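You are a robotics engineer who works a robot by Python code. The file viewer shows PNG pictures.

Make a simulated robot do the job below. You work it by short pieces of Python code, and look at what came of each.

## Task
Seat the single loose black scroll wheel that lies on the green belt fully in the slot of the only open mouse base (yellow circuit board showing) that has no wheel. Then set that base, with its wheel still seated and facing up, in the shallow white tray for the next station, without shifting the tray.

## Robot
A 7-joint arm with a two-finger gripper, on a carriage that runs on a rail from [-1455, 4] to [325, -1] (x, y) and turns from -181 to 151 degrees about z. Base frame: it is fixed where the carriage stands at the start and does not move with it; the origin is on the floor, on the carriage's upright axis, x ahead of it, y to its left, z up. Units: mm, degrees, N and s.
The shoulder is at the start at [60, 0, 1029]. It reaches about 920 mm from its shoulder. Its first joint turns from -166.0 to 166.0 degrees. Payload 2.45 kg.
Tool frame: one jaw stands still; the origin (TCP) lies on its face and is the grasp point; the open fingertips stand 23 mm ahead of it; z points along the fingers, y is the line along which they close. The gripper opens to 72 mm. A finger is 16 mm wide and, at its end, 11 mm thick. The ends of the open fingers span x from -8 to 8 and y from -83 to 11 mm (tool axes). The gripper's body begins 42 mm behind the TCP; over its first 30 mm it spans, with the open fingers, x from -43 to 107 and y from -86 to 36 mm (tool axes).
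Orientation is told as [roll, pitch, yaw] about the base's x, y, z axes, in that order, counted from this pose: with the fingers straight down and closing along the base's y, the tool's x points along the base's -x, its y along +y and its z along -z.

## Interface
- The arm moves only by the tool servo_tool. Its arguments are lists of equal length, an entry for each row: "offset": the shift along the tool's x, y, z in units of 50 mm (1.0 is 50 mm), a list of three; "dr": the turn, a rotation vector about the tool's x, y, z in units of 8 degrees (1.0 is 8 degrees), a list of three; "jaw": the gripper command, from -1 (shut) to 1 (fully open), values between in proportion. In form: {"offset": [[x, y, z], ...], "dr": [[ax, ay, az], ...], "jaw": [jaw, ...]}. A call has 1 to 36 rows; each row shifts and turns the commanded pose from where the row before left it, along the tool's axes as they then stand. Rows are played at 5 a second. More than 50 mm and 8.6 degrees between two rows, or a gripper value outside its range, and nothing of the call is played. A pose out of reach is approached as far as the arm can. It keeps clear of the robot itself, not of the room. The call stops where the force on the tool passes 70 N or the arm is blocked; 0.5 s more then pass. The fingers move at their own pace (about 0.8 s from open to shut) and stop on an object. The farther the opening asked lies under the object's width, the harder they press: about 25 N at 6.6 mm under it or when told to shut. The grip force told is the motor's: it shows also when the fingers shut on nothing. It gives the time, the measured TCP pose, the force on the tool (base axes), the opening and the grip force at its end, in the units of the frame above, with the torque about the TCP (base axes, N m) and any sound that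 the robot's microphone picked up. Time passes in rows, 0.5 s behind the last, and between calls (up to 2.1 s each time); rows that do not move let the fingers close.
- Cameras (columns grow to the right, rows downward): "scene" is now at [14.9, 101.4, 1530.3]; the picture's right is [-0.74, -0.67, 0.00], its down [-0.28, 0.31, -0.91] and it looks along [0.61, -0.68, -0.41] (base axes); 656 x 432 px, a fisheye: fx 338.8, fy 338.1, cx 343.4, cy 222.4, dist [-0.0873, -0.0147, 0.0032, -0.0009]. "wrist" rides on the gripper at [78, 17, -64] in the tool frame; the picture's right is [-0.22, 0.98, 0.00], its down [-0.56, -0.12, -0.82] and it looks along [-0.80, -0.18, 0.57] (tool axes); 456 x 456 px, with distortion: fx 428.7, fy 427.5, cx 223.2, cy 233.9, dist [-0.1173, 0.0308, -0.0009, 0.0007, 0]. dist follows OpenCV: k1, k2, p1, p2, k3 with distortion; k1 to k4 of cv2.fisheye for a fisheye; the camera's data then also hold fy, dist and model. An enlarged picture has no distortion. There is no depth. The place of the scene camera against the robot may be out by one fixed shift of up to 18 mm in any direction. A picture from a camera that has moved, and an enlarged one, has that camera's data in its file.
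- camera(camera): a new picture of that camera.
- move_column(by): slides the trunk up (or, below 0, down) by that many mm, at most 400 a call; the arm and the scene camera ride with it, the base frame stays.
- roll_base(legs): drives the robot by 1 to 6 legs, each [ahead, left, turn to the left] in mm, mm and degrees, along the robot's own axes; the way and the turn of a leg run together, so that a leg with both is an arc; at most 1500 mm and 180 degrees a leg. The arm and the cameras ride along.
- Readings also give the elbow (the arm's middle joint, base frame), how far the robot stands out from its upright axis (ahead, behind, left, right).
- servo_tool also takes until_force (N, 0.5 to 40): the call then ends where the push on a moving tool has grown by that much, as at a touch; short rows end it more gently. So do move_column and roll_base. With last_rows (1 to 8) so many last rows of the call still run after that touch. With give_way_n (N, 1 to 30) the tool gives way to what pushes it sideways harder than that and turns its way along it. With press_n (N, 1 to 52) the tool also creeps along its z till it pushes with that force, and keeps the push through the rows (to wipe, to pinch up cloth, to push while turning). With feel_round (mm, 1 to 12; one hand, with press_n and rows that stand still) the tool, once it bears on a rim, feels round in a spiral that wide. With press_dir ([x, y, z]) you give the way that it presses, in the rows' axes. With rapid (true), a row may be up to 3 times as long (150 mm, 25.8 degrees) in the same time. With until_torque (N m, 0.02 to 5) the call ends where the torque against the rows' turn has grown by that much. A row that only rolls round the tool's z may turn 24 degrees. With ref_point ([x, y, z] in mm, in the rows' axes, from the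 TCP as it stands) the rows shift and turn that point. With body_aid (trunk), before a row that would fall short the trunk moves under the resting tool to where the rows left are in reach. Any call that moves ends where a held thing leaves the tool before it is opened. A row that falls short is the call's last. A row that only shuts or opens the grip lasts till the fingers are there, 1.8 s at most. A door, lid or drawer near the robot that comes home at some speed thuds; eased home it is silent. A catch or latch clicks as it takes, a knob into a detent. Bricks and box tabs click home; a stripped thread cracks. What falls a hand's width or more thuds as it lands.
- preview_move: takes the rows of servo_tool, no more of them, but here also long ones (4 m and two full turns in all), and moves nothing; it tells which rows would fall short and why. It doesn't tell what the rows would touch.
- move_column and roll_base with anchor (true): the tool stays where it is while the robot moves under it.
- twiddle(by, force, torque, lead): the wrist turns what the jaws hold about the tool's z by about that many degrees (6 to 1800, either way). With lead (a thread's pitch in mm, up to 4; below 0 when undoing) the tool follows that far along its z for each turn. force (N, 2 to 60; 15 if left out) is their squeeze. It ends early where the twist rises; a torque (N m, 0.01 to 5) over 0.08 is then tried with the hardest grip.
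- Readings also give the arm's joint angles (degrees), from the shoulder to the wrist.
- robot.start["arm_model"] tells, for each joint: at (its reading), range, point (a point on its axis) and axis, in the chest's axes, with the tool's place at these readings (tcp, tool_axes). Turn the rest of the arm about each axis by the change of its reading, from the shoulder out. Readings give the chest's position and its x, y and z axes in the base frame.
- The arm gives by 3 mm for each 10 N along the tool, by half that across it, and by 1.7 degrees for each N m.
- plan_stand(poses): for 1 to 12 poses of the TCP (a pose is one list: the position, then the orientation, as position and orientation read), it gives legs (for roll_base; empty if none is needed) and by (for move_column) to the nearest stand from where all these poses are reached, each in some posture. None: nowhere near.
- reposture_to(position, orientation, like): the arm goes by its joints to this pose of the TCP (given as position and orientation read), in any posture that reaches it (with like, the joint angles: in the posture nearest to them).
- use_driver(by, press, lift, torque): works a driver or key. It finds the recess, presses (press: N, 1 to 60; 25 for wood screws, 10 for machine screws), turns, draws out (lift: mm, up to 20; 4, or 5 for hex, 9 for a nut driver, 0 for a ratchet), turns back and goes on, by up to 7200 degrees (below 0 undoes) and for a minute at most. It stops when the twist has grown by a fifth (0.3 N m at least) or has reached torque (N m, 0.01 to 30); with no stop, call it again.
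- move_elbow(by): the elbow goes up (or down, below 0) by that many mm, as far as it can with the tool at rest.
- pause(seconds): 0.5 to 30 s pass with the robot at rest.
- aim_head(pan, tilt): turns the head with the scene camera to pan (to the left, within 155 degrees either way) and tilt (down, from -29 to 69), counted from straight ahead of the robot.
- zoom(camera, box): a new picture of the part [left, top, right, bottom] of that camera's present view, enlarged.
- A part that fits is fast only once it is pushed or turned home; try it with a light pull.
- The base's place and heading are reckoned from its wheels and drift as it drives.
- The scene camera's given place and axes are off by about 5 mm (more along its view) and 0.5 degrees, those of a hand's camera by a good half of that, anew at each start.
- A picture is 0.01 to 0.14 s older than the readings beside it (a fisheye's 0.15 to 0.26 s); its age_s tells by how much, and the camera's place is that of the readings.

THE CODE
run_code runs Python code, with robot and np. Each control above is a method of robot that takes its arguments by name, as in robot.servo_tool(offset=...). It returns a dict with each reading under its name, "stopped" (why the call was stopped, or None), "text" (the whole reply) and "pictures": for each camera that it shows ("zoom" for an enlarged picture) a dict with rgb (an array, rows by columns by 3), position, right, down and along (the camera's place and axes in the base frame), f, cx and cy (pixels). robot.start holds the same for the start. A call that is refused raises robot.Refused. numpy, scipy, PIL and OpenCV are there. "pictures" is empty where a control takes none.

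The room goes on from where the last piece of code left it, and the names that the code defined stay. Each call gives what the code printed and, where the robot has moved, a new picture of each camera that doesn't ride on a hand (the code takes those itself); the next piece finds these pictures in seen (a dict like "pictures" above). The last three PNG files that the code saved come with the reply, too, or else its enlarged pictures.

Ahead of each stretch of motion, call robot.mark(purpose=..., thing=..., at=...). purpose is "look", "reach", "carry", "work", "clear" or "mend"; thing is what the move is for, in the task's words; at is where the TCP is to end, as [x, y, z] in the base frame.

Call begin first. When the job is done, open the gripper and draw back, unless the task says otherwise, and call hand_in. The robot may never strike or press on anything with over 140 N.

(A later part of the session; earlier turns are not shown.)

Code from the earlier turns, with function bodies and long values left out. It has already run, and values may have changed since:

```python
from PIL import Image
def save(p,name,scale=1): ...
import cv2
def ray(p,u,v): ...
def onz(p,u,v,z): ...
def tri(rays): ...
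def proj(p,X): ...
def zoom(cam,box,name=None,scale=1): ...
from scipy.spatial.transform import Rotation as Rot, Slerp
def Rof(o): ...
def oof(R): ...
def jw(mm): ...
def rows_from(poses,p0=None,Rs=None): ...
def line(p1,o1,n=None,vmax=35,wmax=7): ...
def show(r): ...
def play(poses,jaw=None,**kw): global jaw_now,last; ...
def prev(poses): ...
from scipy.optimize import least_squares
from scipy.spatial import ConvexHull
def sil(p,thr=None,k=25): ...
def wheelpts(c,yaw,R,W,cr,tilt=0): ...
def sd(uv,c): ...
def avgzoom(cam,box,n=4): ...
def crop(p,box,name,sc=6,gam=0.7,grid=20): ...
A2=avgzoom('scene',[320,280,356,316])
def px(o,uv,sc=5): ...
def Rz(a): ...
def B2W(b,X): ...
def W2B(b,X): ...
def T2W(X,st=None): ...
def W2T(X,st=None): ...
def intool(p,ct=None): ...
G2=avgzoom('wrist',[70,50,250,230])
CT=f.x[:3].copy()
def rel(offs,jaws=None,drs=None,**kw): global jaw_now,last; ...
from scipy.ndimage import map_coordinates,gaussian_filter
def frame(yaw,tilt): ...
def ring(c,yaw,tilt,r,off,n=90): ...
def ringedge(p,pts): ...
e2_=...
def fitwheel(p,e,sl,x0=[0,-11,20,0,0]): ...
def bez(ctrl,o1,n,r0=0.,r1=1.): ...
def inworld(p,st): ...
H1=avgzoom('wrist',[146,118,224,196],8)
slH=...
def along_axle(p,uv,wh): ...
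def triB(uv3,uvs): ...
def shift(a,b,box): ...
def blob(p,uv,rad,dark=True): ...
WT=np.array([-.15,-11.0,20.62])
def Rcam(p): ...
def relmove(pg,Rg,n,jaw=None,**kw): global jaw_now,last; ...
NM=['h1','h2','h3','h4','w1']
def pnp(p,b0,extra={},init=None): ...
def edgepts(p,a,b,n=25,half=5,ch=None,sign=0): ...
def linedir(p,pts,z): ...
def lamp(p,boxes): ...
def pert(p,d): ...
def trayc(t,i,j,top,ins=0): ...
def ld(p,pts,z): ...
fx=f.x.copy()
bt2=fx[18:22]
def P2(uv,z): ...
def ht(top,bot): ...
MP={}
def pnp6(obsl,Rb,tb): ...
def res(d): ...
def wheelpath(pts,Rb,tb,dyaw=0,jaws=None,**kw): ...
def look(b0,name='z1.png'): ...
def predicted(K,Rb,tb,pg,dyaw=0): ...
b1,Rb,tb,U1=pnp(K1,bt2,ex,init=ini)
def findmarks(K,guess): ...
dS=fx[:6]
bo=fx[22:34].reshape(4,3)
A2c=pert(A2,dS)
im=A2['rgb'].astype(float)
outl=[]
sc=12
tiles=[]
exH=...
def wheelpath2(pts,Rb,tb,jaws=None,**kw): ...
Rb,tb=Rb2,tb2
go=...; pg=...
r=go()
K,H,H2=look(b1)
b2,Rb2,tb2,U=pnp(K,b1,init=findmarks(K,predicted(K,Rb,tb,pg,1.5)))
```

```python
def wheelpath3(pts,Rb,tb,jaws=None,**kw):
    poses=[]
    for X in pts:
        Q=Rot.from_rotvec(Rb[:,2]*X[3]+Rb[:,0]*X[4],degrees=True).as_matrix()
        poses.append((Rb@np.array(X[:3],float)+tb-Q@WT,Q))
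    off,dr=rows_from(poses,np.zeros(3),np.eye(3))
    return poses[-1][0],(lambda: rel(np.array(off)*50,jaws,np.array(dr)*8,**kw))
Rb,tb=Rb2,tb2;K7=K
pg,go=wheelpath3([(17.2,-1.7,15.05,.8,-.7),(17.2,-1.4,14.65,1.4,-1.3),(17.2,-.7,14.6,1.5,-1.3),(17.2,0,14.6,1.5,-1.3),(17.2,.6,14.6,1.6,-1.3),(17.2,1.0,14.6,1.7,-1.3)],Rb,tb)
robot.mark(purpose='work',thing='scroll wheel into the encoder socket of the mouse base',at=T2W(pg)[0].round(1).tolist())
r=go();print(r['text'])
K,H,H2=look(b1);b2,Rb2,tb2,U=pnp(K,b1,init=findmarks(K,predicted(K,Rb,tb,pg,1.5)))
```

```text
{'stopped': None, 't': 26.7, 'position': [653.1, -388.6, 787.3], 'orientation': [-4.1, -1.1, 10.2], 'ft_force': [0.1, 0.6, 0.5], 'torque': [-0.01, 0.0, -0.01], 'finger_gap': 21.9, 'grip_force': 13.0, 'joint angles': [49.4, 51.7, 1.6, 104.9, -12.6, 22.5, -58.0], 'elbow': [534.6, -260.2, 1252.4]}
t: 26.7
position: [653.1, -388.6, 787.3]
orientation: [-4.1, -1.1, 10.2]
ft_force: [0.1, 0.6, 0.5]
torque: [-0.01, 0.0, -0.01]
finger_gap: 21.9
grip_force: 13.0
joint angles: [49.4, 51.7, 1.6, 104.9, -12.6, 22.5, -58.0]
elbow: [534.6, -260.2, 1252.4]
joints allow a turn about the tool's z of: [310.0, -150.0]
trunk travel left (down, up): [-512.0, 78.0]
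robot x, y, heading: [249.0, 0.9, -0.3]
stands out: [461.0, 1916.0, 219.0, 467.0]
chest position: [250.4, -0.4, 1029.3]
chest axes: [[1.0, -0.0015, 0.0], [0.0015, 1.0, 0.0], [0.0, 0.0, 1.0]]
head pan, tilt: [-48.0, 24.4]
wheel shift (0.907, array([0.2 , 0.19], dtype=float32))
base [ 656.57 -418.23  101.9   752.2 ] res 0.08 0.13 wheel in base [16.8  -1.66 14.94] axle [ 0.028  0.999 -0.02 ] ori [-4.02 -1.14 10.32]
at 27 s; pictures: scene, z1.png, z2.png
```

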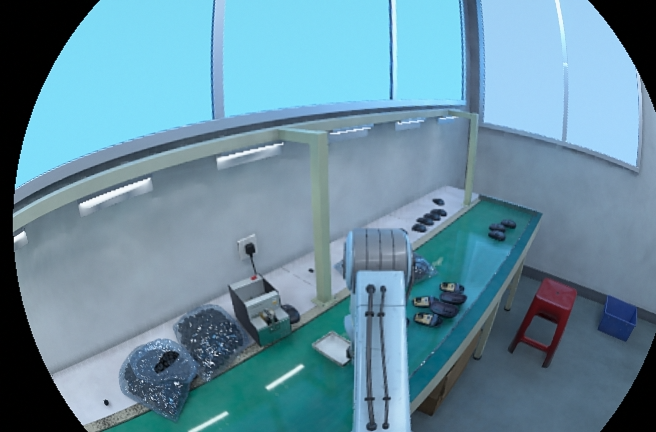

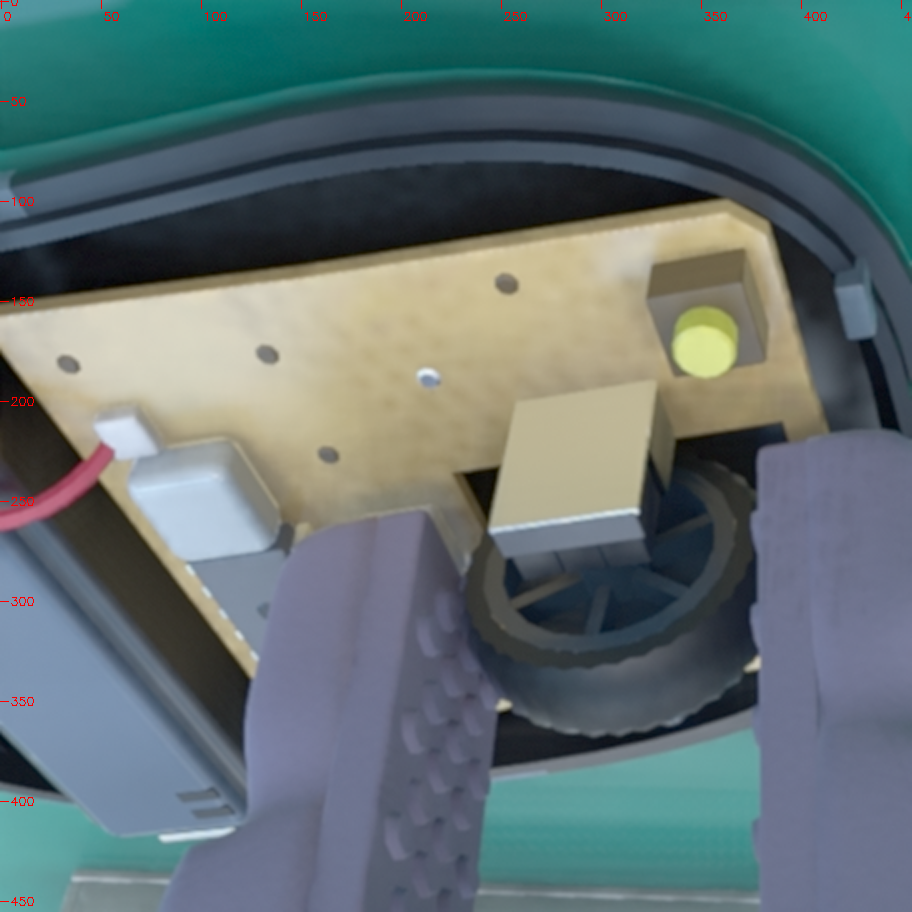

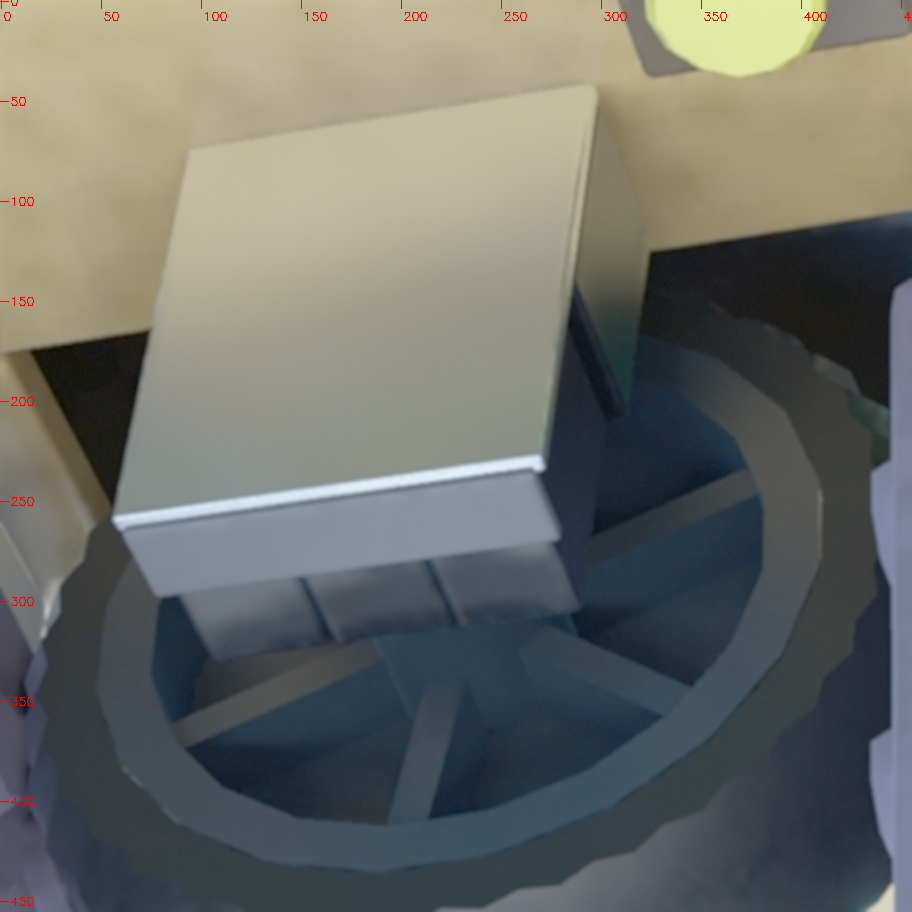

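```python
Rb,tb=Rb2,tb2;K8=K
robot.mark(purpose='clear',thing='scroll wheel',at=T2W([0,2.5,-1])[0].round(1).tolist())
r=rel([[0,.4,0],[0,.4,0],[0,1.0,-.3],[0,.7,-.7]],[jw(26),jw(26),jw(30),jw(30)])
K,H,H2=look(b1);b2,Rb2,tb2,U=pnp(K,b2,init=findmarks(K,predicted(K,Rb,tb,np.array([0,2.5,-1]),0)))
```

```text
{'stopped': None, 't': 28.1, 'position': [650.7, -386.8, 788.2], 'orientation': [-4.1, -1.1, 10.2], 'ft_force': [-0.3, -0.2, -0.8], 'torque': [0.02, 0.01, -0.04], 'finger_gap': 30.1, 'grip_force': 0.1, 'joint angles': [49.2, 51.4, 1.5, 105.4, -12.5, 22.3, -57.8], 'elbow': [529.9, -261.1, 1251.3]}
wheel shift (0.46, array([-50.08,   7.34], dtype=float32))
base [ 656.87 -418.41  101.69  752.93] res 0.09 0.21 wheel in base [19.42 -1.41 16.04] axle [ 0.026  0.999 -0.02 ] ori [-4.01 -1.17 10.19]
at 28 s; pictures: scene, z1.png, z2.png
```

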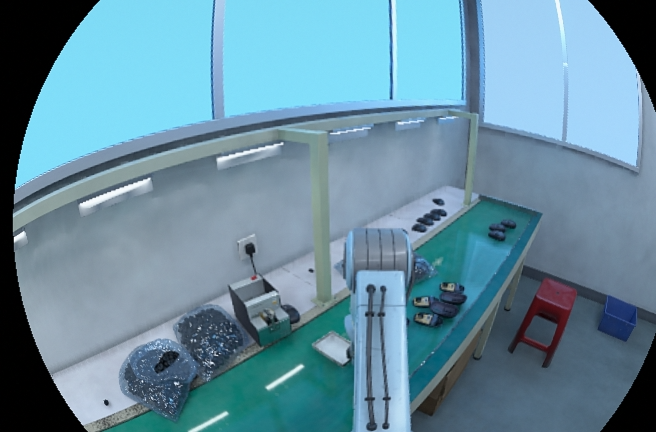

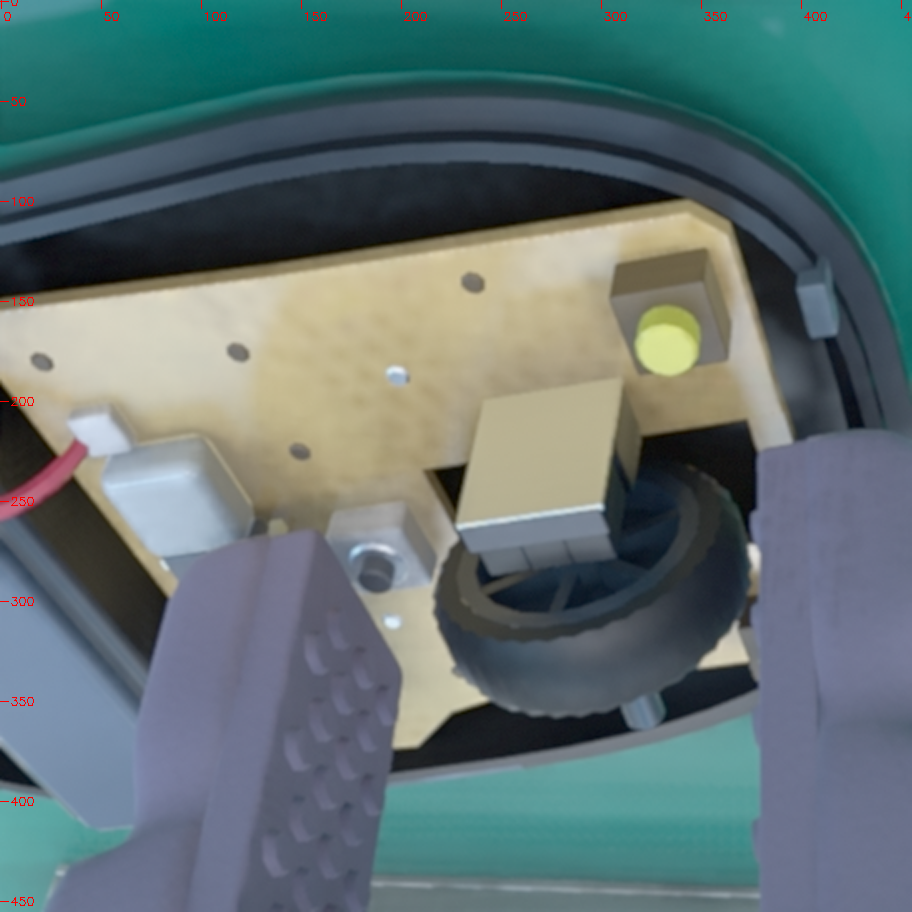

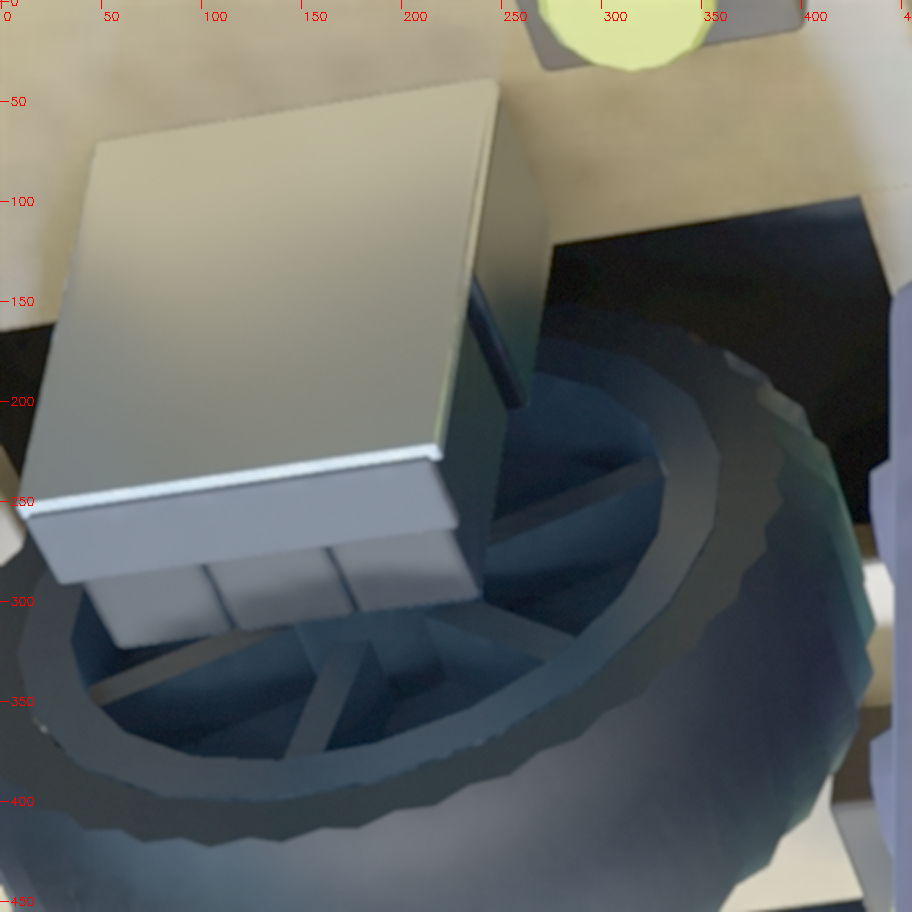

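```python
K9,H9=K,H
exH={n:px((0,0),uv,2) for n,uv in dict(ebr=(97,142),ebf=(497,78),etr=(18,505),etf=(441,443),sir=(118,649),sif=(483,597),sfL=(861,196)).items()}
R6,t6=pnp6([(K,U,3),(H,exH,.5)],Rb2,tb2)
J=avgzoom('wrist',[135,112,235,212],8);crop(J,[0,0,456,456],'z1.png',3,gam=.45,grid=50)
```

```text
6dof [-0.06 -0.11  0.11  0.06  0.19 -0.13] 0.46 wheel in base [19.49 -1.29 16.21] [ 0.024  0.999 -0.021]
at 28 s; pictures: z1.png
```

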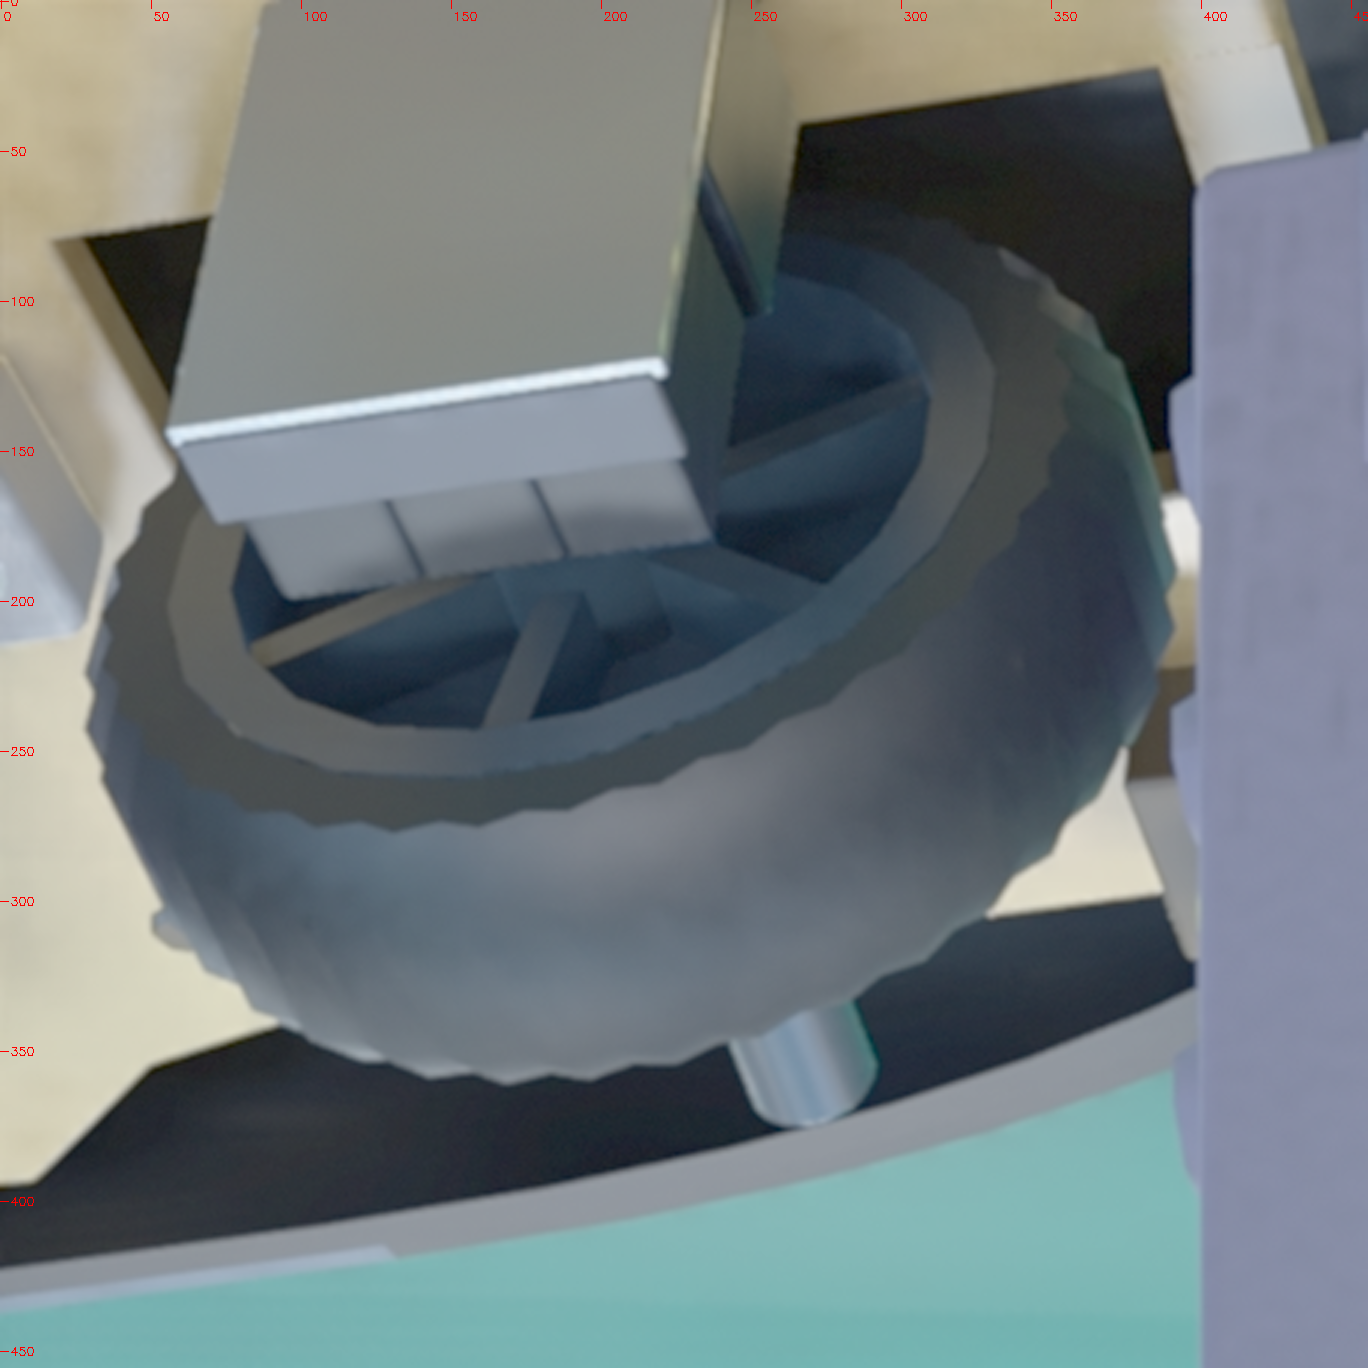

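```python
eJ=np.array([(167,600),(185,675),(240,735),(335,772),(470,777),(620,757),(760,697),(870,617),(945,540),(988,455),(993,375),(965,302),(900,255),(810,232),(200,515)])/3-.5
slJ=np.array([(86,675),(86,728),(102,780),(205,970),(252,1010),(310,1043),(368,1063),(430,1078),(508,1085),(590,1081),(680,1066),(765,1037),(885,982),(925,960),(1050,853),(1100,795),(1158,690),(1174,630),(1176,572),(1120,355),(1088,313),(1000,248),(930,217),(140,515),(115,567)])/3-.5
fJ=np.array([(140,745),(190,785),(250,810),(315,826),(392,832),(480,825),(570,808),(660,782),(748,745),(830,697),(905,648),(965,595),(1018,540),(1050,482),(1066,425),(1068,370)])/3-.5
fH=np.array([(135,945),(197,997),(380,1063),(487,1075),(600,1070),(718,1050),(835,1015),(947,965),(1052,902),(1145,828),(1222,748),(1280,660),(1316,572),(858,108),(755,117),(648,138),(960,115),(545,170),(445,213),(348,270),(265,335),(190,407),(130,485),(1055,133)])/3-.5
# wheel shape from the held view, R fixed at the tooth tips
def fitw(p,e,sl,fc,x0,shape=None):
    def res(x):
        W_,cr,rr,ro=x[5:9] if shape is None else shape
        return np.r_[sd(proj(intool(p),wheelpts(x[:3],x[3],11.55,W_,cr,x[4])),sl),sd(proj(intool(p),ring(x[:3],x[3],x[4],rr,ro)),e),sd(proj(intool(p),ring(x[:3],x[3],x[4],11.55-cr,W_/2)),fc)]
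    g=least_squares(res,x0,loss='soft_l1');print(g.x.round(2),np.abs(g.fun).mean().round(2));return g.x
xJ=fitw(J,eJ,slJ,fJ,[0,-13,22,0,10,6.6,.8,9,3.2])
eHv=np.array([(137,718),(175,835),(265,925),(395,978),(565,993),(745,965),(915,897),(1065,790),(1173,668),(1230,530),(1230,410),(1178,297),(1080,220),(945,175),(790,168),(620,200),(465,262),(325,355),(220,468),(155,595)])/3-.5
xH=fitw(H1,eHv,slH-.5,fH,[0,-11,20,0,0],xJ[5:])
for R_,t_ in ((R6,t6),(Rb2,tb2)):
    c=R_.T@(xJ[:3]-t_);ax=R_.T@frame(xJ[3],xJ[4])[0];print('centre',c.round(2),'axis',ax.round(3),'hex tip',(c+7.25*ax).round(2),'at fork',(c+ax*(-7.85-c[1])/ax[1]).round(2))
g=least_squares(lambda x:sd(proj(intool(J),np.r_[ring(xJ[:3],xJ[3],xJ[4],x[0],-x[1]),ring(xJ[:3],xJ[3],xJ[4],x[0],0)]),np.array([(728,1042),(752,1100),(810,1128),(878,1068),(855,1000),(855,1108)])/3-.5),[1.3,13]);print('round axle',g.x,g.fun.round(1))
```

```text
[  1.04 -12.68  20.25  -1.76   7.52   6.57   1.34   8.77   3.3 ] 0.81
[  1.87 -10.2   18.24  -0.07   0.06] 0.78
centre [17.86 -0.05 16.66] axis [-0.015  0.989 -0.15 ] hex tip [17.75  7.11 15.58] at fork [17.99 -7.85 17.84]
centre [17.8  -0.17 16.5 ] axis [-0.014  0.989 -0.149] hex tip [17.71  7.   15.42] at fork [17.91 -7.85 17.66]
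round axle [ 1.45596884 12.90306707] [ 0.4  0.5  0.4 -0.8 -0.3 -0.1]
at 28 s; pictures: none, as the robot has not moved
```

```python
for k in (1.02,1.026,1.03,1.039):
    print(k,'held',(CT+(xH[:3]-CT)*k).round(2),'R',11.55*k,'W',xJ[5]*k,'ring',xJ[7]*k,'axle',g.x*k)
    for R_,t_ in ((R6,t6),(Rb2,tb2)):
        c=R_.T@(CT+(xJ[:3]-CT)*k-t_);ax=R_.T@frame(xJ[3],xJ[4])[0];print('  centre',c.round(2),'hex tip',(c+7.25*ax).round(2),'at fork',(c+ax*(-7.85-c[1])/ax[1]).round(2))
# refit on the belt with the same shape
shape=xJ[5:]
f2=np.array([(340,350),(332,390),(345,440),(400,468),(445,475),(520,467),(600,430),(660,375),(672,320),(640,262),(570,237),(490,243),(410,278)])/2-.5
s2=np.array([(324,410),(706,380),(700,350),(695,420),(490,557),(440,554),(400,535),(355,495),(620,512),(665,470),(570,236)])/2-.5
x2=fitw(G2,e2_,s2,f2,[0,-16,34,0,0],[shape[0],shape[1],shape[2]*.992,shape[3]])
k=(45.58-CT[2])/(x2[2]-CT[2]+11.55);print(k,CT+(x2[:3]-CT)*k)
crop(G2,[150,100,370,300],'z1.png',6,gam=.5,grid=20)
```

```text
1.02 held [  0.29 -10.75  19.9 ] R 11.781 W 6.70347027637875 ring 8.949156355311583 axle [ 1.48508822 13.16112842]
  centre [17.11 -1.66 15.04] hex tip [17.    5.5  13.95] at fork [17.21 -7.85 15.98]
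  centre [17.04 -1.78 14.88] hex tip [16.94  5.39 13.8 ] at fork [17.13 -7.85 15.79]
1.026 held [ -0.18 -10.92  20.4 ] R 11.8503 W 6.742902454475097 ring 9.0017984515193 axle [ 1.49382403 13.23854682]
  centre [16.89 -2.15 14.55] hex tip [16.78  5.02 13.47] at fork [16.98 -7.85 15.42]
  centre [16.82 -2.26 14.39] hex tip [16.72  4.91 13.31] at fork [16.89 -7.85 15.23]
1.03 held [ -0.5  -11.03  20.73] R 11.896500000000001 W 6.769190573205993 ring 9.036893182324443 axle [ 1.49964791 13.29015909]
  centre [16.74 -2.47 14.23] hex tip [16.63  4.7  13.14] at fork [16.82 -7.85 15.04]
  centre [16.66 -2.58 14.07] hex tip [16.56  4.59 12.99] at fork [16.74 -7.85 14.86]
1.039 held [ -1.21 -11.28  21.48] R 12.00045 W 6.828338840350511 ring 9.115856326636013 axle [ 1.51275163 13.40628669]
  centre [16.4  -3.19 13.5 ] hex tip [16.29  3.97 12.41] at fork [16.47 -7.85 14.2 ]
  centre [16.32 -3.3  13.34] hex tip [16.22  3.86 12.26] at fork [16.38 -7.85 14.02]
[  3.36 -16.    31.91   1.31  -0.29] 0.48
1.0195528325059369 [  1.84780991 -16.65645472  33.80416478]
at 28 s; pictures: z1.png
```

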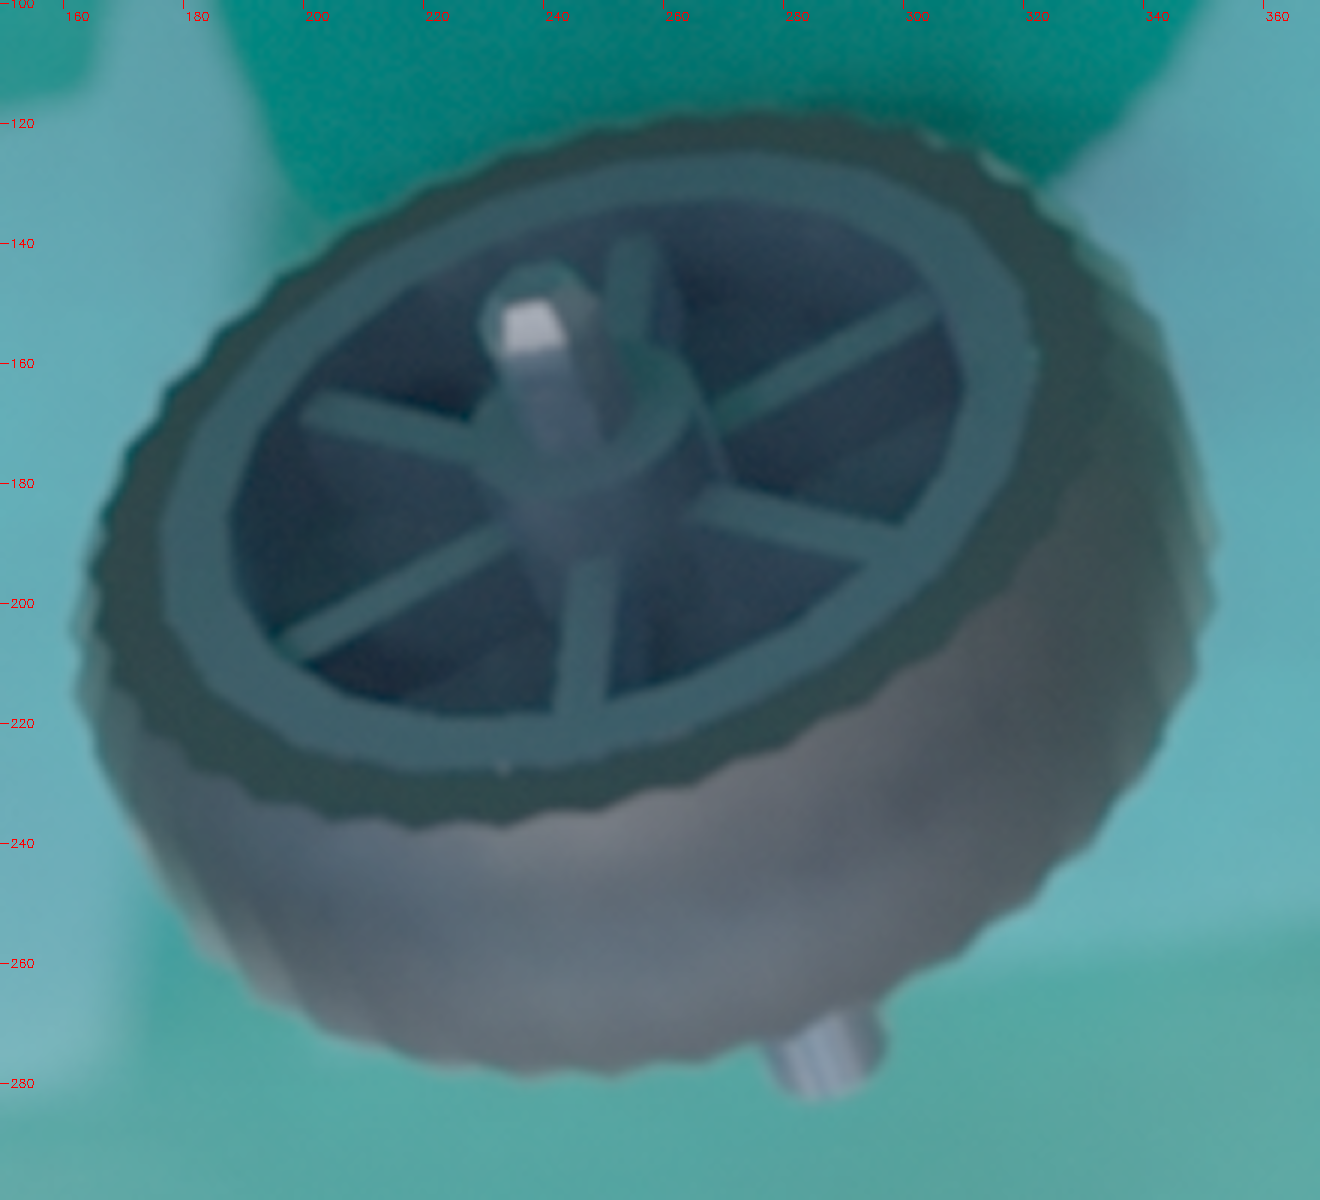

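```python
Rb=Rb2;tb=tb2
cB=Rb.T@(CT+(xJ[:3]-CT)*1.029-tb);print(cB)
def wheelpath4(pts,Rb,tb,W,jaws=None,**kw):
    poses=[]
    for X in pts:
        Q=Rot.from_rotvec(Rb@np.array(X[3:6],float),degrees=True).as_matrix()
        poses.append((Rb@np.array(X[:3],float)+tb-Q@W,Q))
    off,dr=rows_from(poses,np.zeros(3),np.eye(3))
    return poses[-1],(lambda: rel(np.array(off)*50,jaws,np.array(dr)*8,**kw))
def pred2(K,Rb,tb,pose): return {n:proj(intool(K),pose[1].T@(Rb@MP[n]+tb-pose[0]))[0] for n in NM}
Wg=np.array([-.6,-11.55,20.3]);c0_=Rb.T@(Wg-tb);rv=np.array([-2.8,2.5,1.5]);print(c0_)
pts=[np.r_[c0_+(cB-c0_)*a,rv*b] for a,b in ((.4,.5),(.85,.95),(1,1),(1,1),(1,1))]
pose,go=wheelpath4(pts,Rb,tb,Wg,jaws=[jw(x) for x in (30,26.5,26.5,22.5,18.2)])
robot.mark(purpose='mend',thing='scroll wheel that tipped in the slot',at=T2W(pose[0])[0].round(1).tolist())
r=go()
K=avgzoom('wrist',[40,20,260,240]);b2,Rb2,tb2,U=pnp(K,b2,init=findmarks(K,pred2(K,Rb,tb,pose)))
J=avgzoom('wrist',[135,112,235,212],8);crop(J,[0,0,456,456],'z1.png',3,gam=.45,grid=50)
```

```text
[16.70181268 -2.50022182 14.14823136]
[18.88613728 -1.83790937 16.40970673]
{'stopped': None, 't': 29.8, 'position': [650.9, -390.3, 785.5], 'orientation': [-6.4, -4.0, 12.1], 'ft_force': [0.3, 0.1, 0.8], 'torque': [0.0, 0.0, 0.01], 'finger_gap': 22.1, 'grip_force': 14.8, 'joint angles': [51.1, 51.3, 3.0, 107.5, -11.8, 15.9, -57.8], 'elbow': [523.6, -263.2, 1254.1]}
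base [ 657.17 -418.21  101.74  752.03] res 0.14 0.4 wheel in base [16.76 -2.02 13.86] axle [-0.006  0.997 -0.072] ori [-6.33 -4.15 12.11]
at 30 s; pictures: scene, z1.png
```

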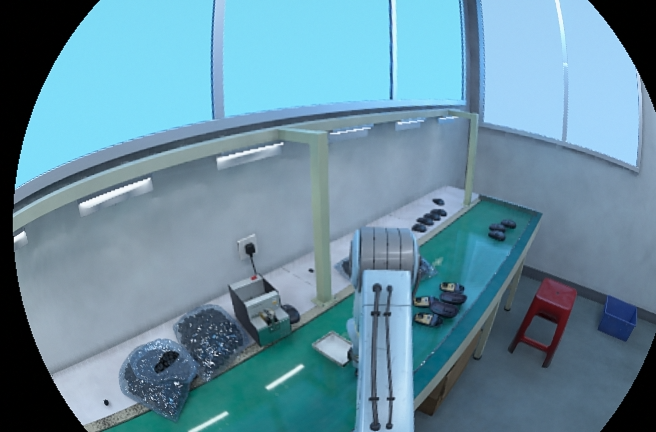

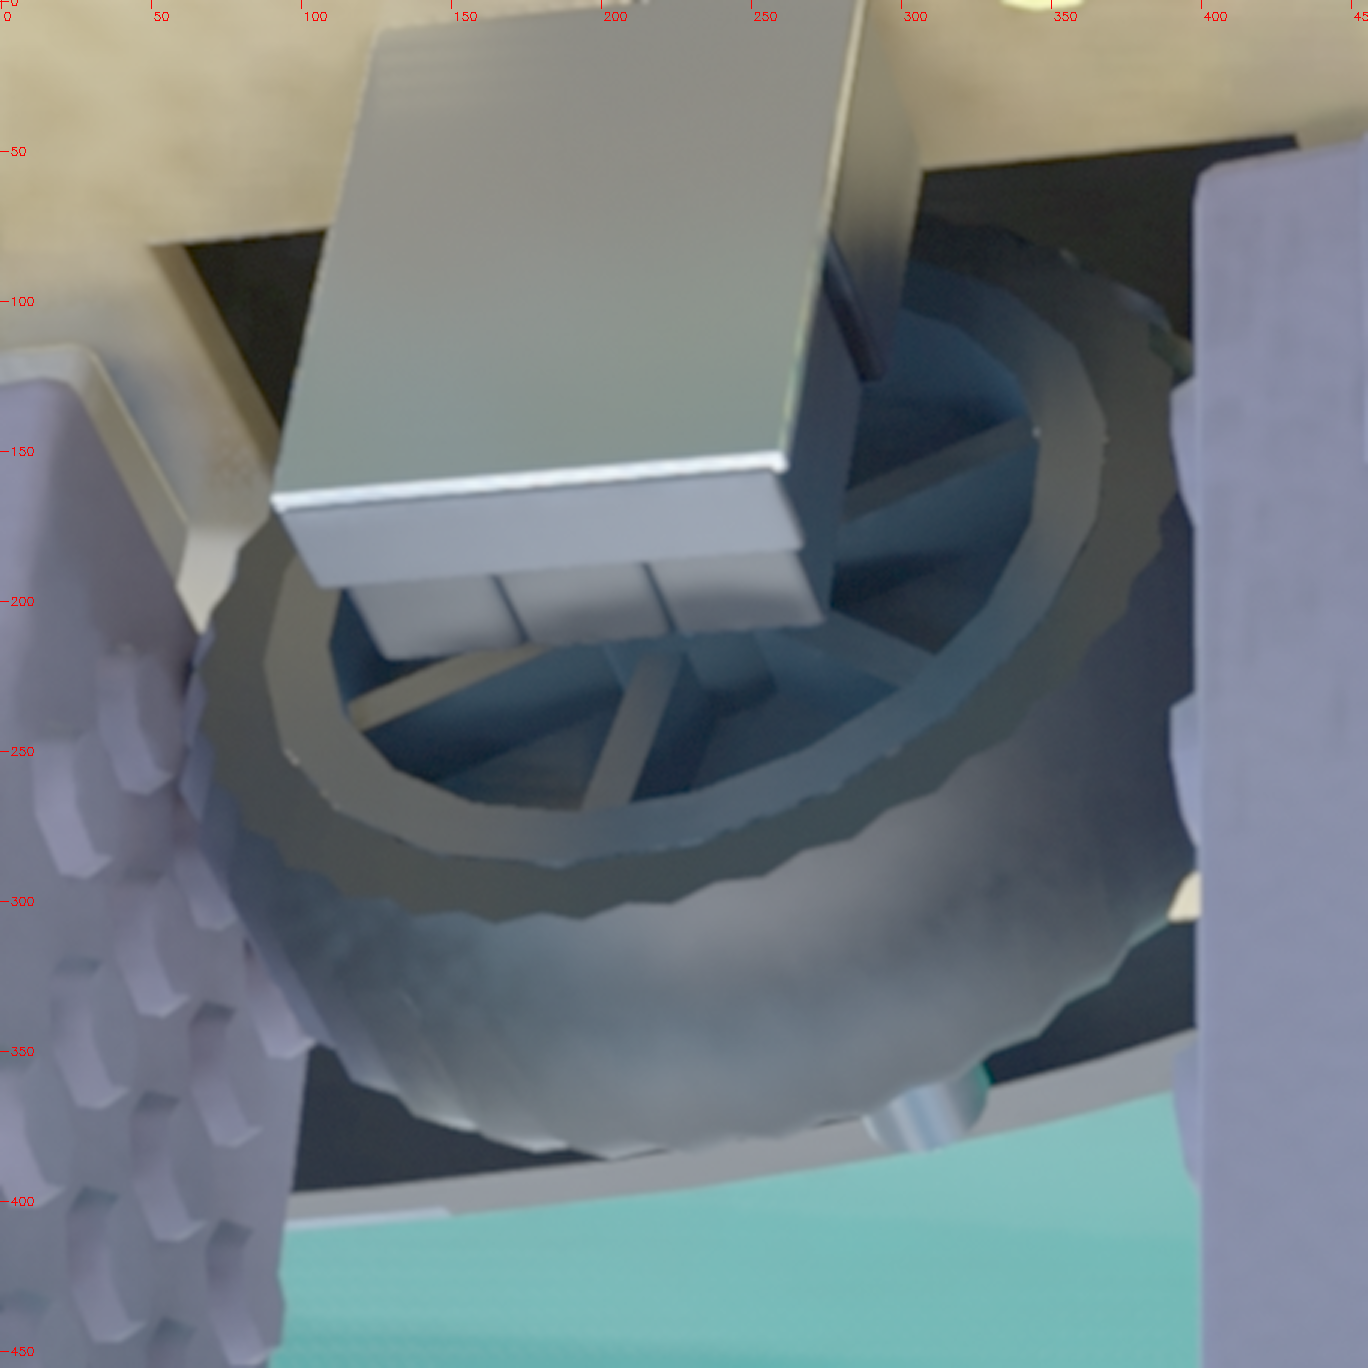

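```python
J2=J
eJ2=np.array([(285,570),(265,662),(283,745),(335,810),(435,855),(560,867),(700,845),(840,790),(965,710),(1055,618),(1100,530),(1105,435),(1075,355),(1008,295),(915,262)])/3-.5
fJ2=np.array([(240,550),(212,615),(197,680),(197,735),(214,785),(243,828),(285,868),(345,898),(415,915),(498,923),(582,919),(672,903),(765,876),(855,838),(938,793),(1010,738),(1075,680),(1125,615),(1160,548),(1175,480),(1172,385)])/3-.5
sJ2=np.array([(355,1082),(410,1113),(470,1138),(540,1152),(612,1158),(695,1152),(785,1138),(1040,1033),(1108,985),(1075,250),(1020,228),(945,213)])/3-.5
xJ2=fitw(J2,eJ2,sJ2,fJ2,[0,-11,20,0,4],xJ[5:])
WT=CT+(xJ2[:3]-CT)*1.029;AX=frame(xJ2[3],xJ2[4])[0];print(WT,AX)
def state(Rb,tb):
    c=Rb.T@(WT-tb);ax=Rb.T@AX;print('centre',c.round(2),'axis',ax.round(3),'hex tip',(c+7.25*ax).round(2),'at fork',(c+ax*(-7.85-c[1])/ax[1]).round(2));return c,ax
c,ax=state(Rb2,tb2)
exJ={n:px((0,0),uv,3) for n,uv in dict(ebr=(376,28),etr=(270,496),etf=(786,451),sir=(388,660),sif=(829,622),srL=(146,245),sfL=(1297,133)).items()}
R6,t6=pnp6([(K,U,3),(J,exJ,.6)],Rb2,tb2);state(R6,t6)
for y in (4.8,5.0):
    for uv in [(884,372),(829,620),(388,658),(527,642),(675,632)]:
        o,d=ray(intool(J),*px((0,0),uv,3));o=R6.T@(o-t6);d=R6.T@d;print(y,uv,(o+d*(y-o[1])/d[1]).round(2))
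```

```text
[  1.71 -10.15  17.64  -2.6    3.87] 0.87
[ -0.5838342  -10.94224359  20.03019923] [ 0.99669401 -0.04526104  0.06747212]
centre [16.88 -2.41 14.47] axis [-0.059  0.989 -0.134] hex tip [16.46  4.76 13.5 ] at fork [17.21 -7.85 15.2 ]
6dof [ 0.03 -0.01  0.02  0.13  0.03 -0.03] 0.55 wheel in base [16.89 -2.4  14.5 ] [-0.007  0.997 -0.075]
centre [16.89 -2.4  14.5 ] axis [-0.059  0.989 -0.136] hex tip [16.46  4.77 13.52] at fork [17.21 -7.85 15.26]
4.8 (884, 372) [21.95  4.8  13.37]
4.8 (829, 620) [21.63  4.8  19.56]
4.8 (388, 658) [12.71  4.8  19.66]
4.8 (527, 642) [15.54  4.8  19.52]
4.8 (675, 632) [18.55  4.8  19.56]
5.0 (884, 372) [22.03  5.   13.56]
5.0 (829, 620) [21.71  5.   19.73]
5.0 (388, 658) [12.82  5.   19.83]
5.0 (527, 642) [15.64  5.   19.7 ]
5.0 (675, 632) [18.64  5.   19.73]
at 30 s; pictures: none, as the robot has not moved
```

```python
Rb,tb=Rb2,tb2
def rotto(a,b):
    b=np.array(b,float)/np.linalg.norm(b);v=np.cross(a,b);return v/np.linalg.norm(v)*np.degrees(np.arcsin(np.linalg.norm(v)))
def look2(Rb,tb,pose):
    global K,J,b2,Rb2,tb2,U
    K=avgzoom('wrist',[40,20,260,240]);b2,Rb2,tb2,U=pnp(K,b2,init=findmarks(K,pred2(K,Rb,tb,pose)))
    J=avgzoom('wrist',[135,112,235,212],8);crop(J,[0,0,456,456],'z1.png',3,gam=.45,grid=50)
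    try: print('wheel shift',shift(J2,J,[100,240,360,320]),shift(J2,J,[310,120,385,240]))
    except Exception: print('no match')
    return state(Rb2,tb2)
rv=rotto(ax,[0,1,.004]);c1_=np.array([17.2,-2.7,14.9])
pts=[np.r_[c+(c1_-c)*a,rv*a] for a in (.2,.5,.8,1,1,1)]
pose,go=wheelpath4(pts,Rb,tb,WT)
robot.mark(purpose='mend',thing='scroll wheel that tipped in the slot',at=T2W(pose[0])[0].round(1).tolist())
r=go();print(r.get('mean force'))
c,ax=look2(Rb,tb,pose)
```

```text
{'stopped': None, 't': 31.1, 'position': [654.4, -388.0, 787.0], 'orientation': [-6.7, 3.7, 8.3], 'ft_force': [0.1, -1.4, 0.6], 'torque': [-0.01, -0.02, 0.03], 'finger_gap': 22.1, 'grip_force': 15.4, 'joint angles': [41.9, 52.3, -5.7, 104.4, -13.2, 23.6, -53.2], 'elbow': [563.7, -230.4, 1249.5]}
[0.03, -0.16, 1.28]
base [ 656.2  -417.14  102.43  752.05] res 0.09 0.16 wheel in base [17.51 -2.72 15.16] axle [0.068 0.996 0.067] ori [-6.62  3.84  8.53]
wheel shift (0.984, array([-0.22, -0.25], dtype=float32)) (0.912, array([-0.36, -0.53], dtype=float32))
centre [17.51 -2.72 15.16] axis [0.015 1.    0.005] hex tip [17.62  4.53 15.2 ] at fork [17.43 -7.85 15.13]
at 31 s; pictures: scene, z1.png
```

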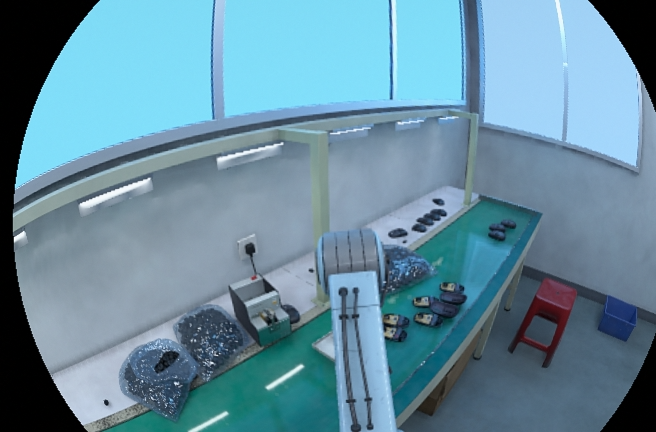

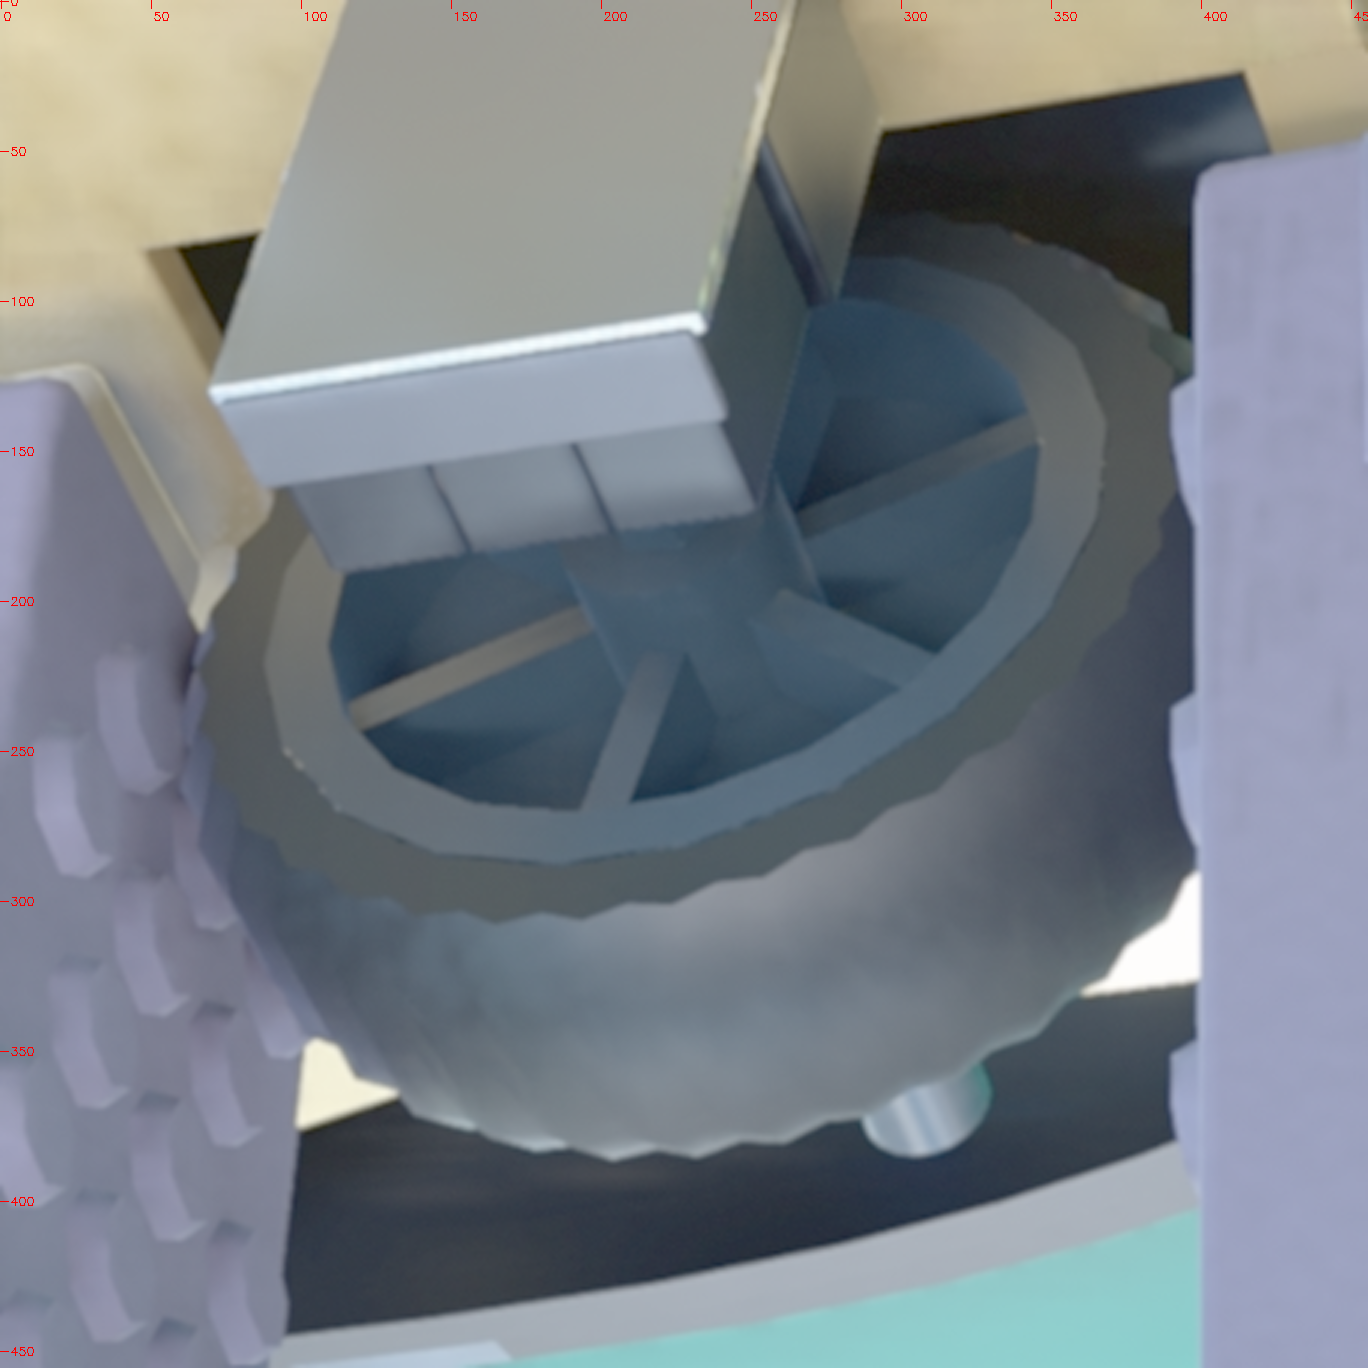

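```python
Rb,tb=Rb2,tb2
rv=np.array([.1,0,.8])
pts=[np.r_[X,rv*a] for X,a in (((17.25,-2.6,14.8),.7),((17.2,-2.3,14.1),1),((17.2,-1.5,13.9),1),((17.2,-.5,13.9),1),((17.2,.5,13.9),1),((17.2,1.3,13.9),1),((17.2,1.3,13.9),1),((17.2,1.3,13.9),1))]
pose,go=wheelpath4(pts,Rb,tb,WT)
robot.mark(purpose='work',thing='scroll wheel into the encoder socket of the mouse base',at=T2W(pose[0])[0].round(1).tolist())
r=go();print(r['text'])
c,ax=look2(Rb,tb,pose)
```

```text
{'stopped': None, 't': 33.0, 'position': [651.6, -390.8, 786.2], 'orientation': [-6.9, 3.6, 9.2], 'ft_force': [4.2, 1.2, 6.4], 'torque': [-0.03, -0.08, 0.07], 'finger_gap': 22.1, 'grip_force': 15.6, 'joint angles': [42.3, 52.2, -5.5, 104.8, -13.4, 22.9, -53.6], 'elbow': [562.7, -235.5, 1247.3]}
t: 33.0
position: [651.6, -390.8, 786.2]
orientation: [-6.9, 3.6, 9.2]
ft_force: [4.2, 1.2, 6.4]
mean force: [3.1, 1.15, 4.53]
torque: [-0.03, -0.08, 0.07]
finger_gap: 22.1
grip_force: 15.6
joint angles: [42.3, 52.2, -5.5, 104.8, -13.4, 22.9, -53.6]
elbow: [562.7, -235.5, 1247.3]
joints allow a turn about the tool's z of: [310.0, -160.0]
trunk travel left (down, up): [-512.0, 78.0]
robot x, y, heading: [249.0, 0.9, -0.3]
stands out: [476.0, 1916.0, 218.0, 463.0]
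chest position: [250.4, -0.2, 1029.3]
chest axes: [[1.0, -0.0015, 0.0], [0.0015, 1.0, -0.0002], [0.0, 0.0002, 1.0]]
head pan, tilt: [-48.0, 24.4]
base [ 654.63 -419.31  102.6   752.9 ] res 0.1 0.21 wheel in base [16.99 -2.01 14.75] axle [0.059 0.996 0.063] ori [-6.83  3.61  9.19]
wheel shift (0.971, array([-1.21, -3.85], dtype=float32)) (0.93, array([ 0.26, -2.73], dtype=float32))
centre [16.99 -2.01 14.75] axis [0.007 1.    0.001] hex tip [17.03  5.23 14.76] at fork [16.95 -7.85 14.74]
at 33 s; pictures: scene, z1.png
```

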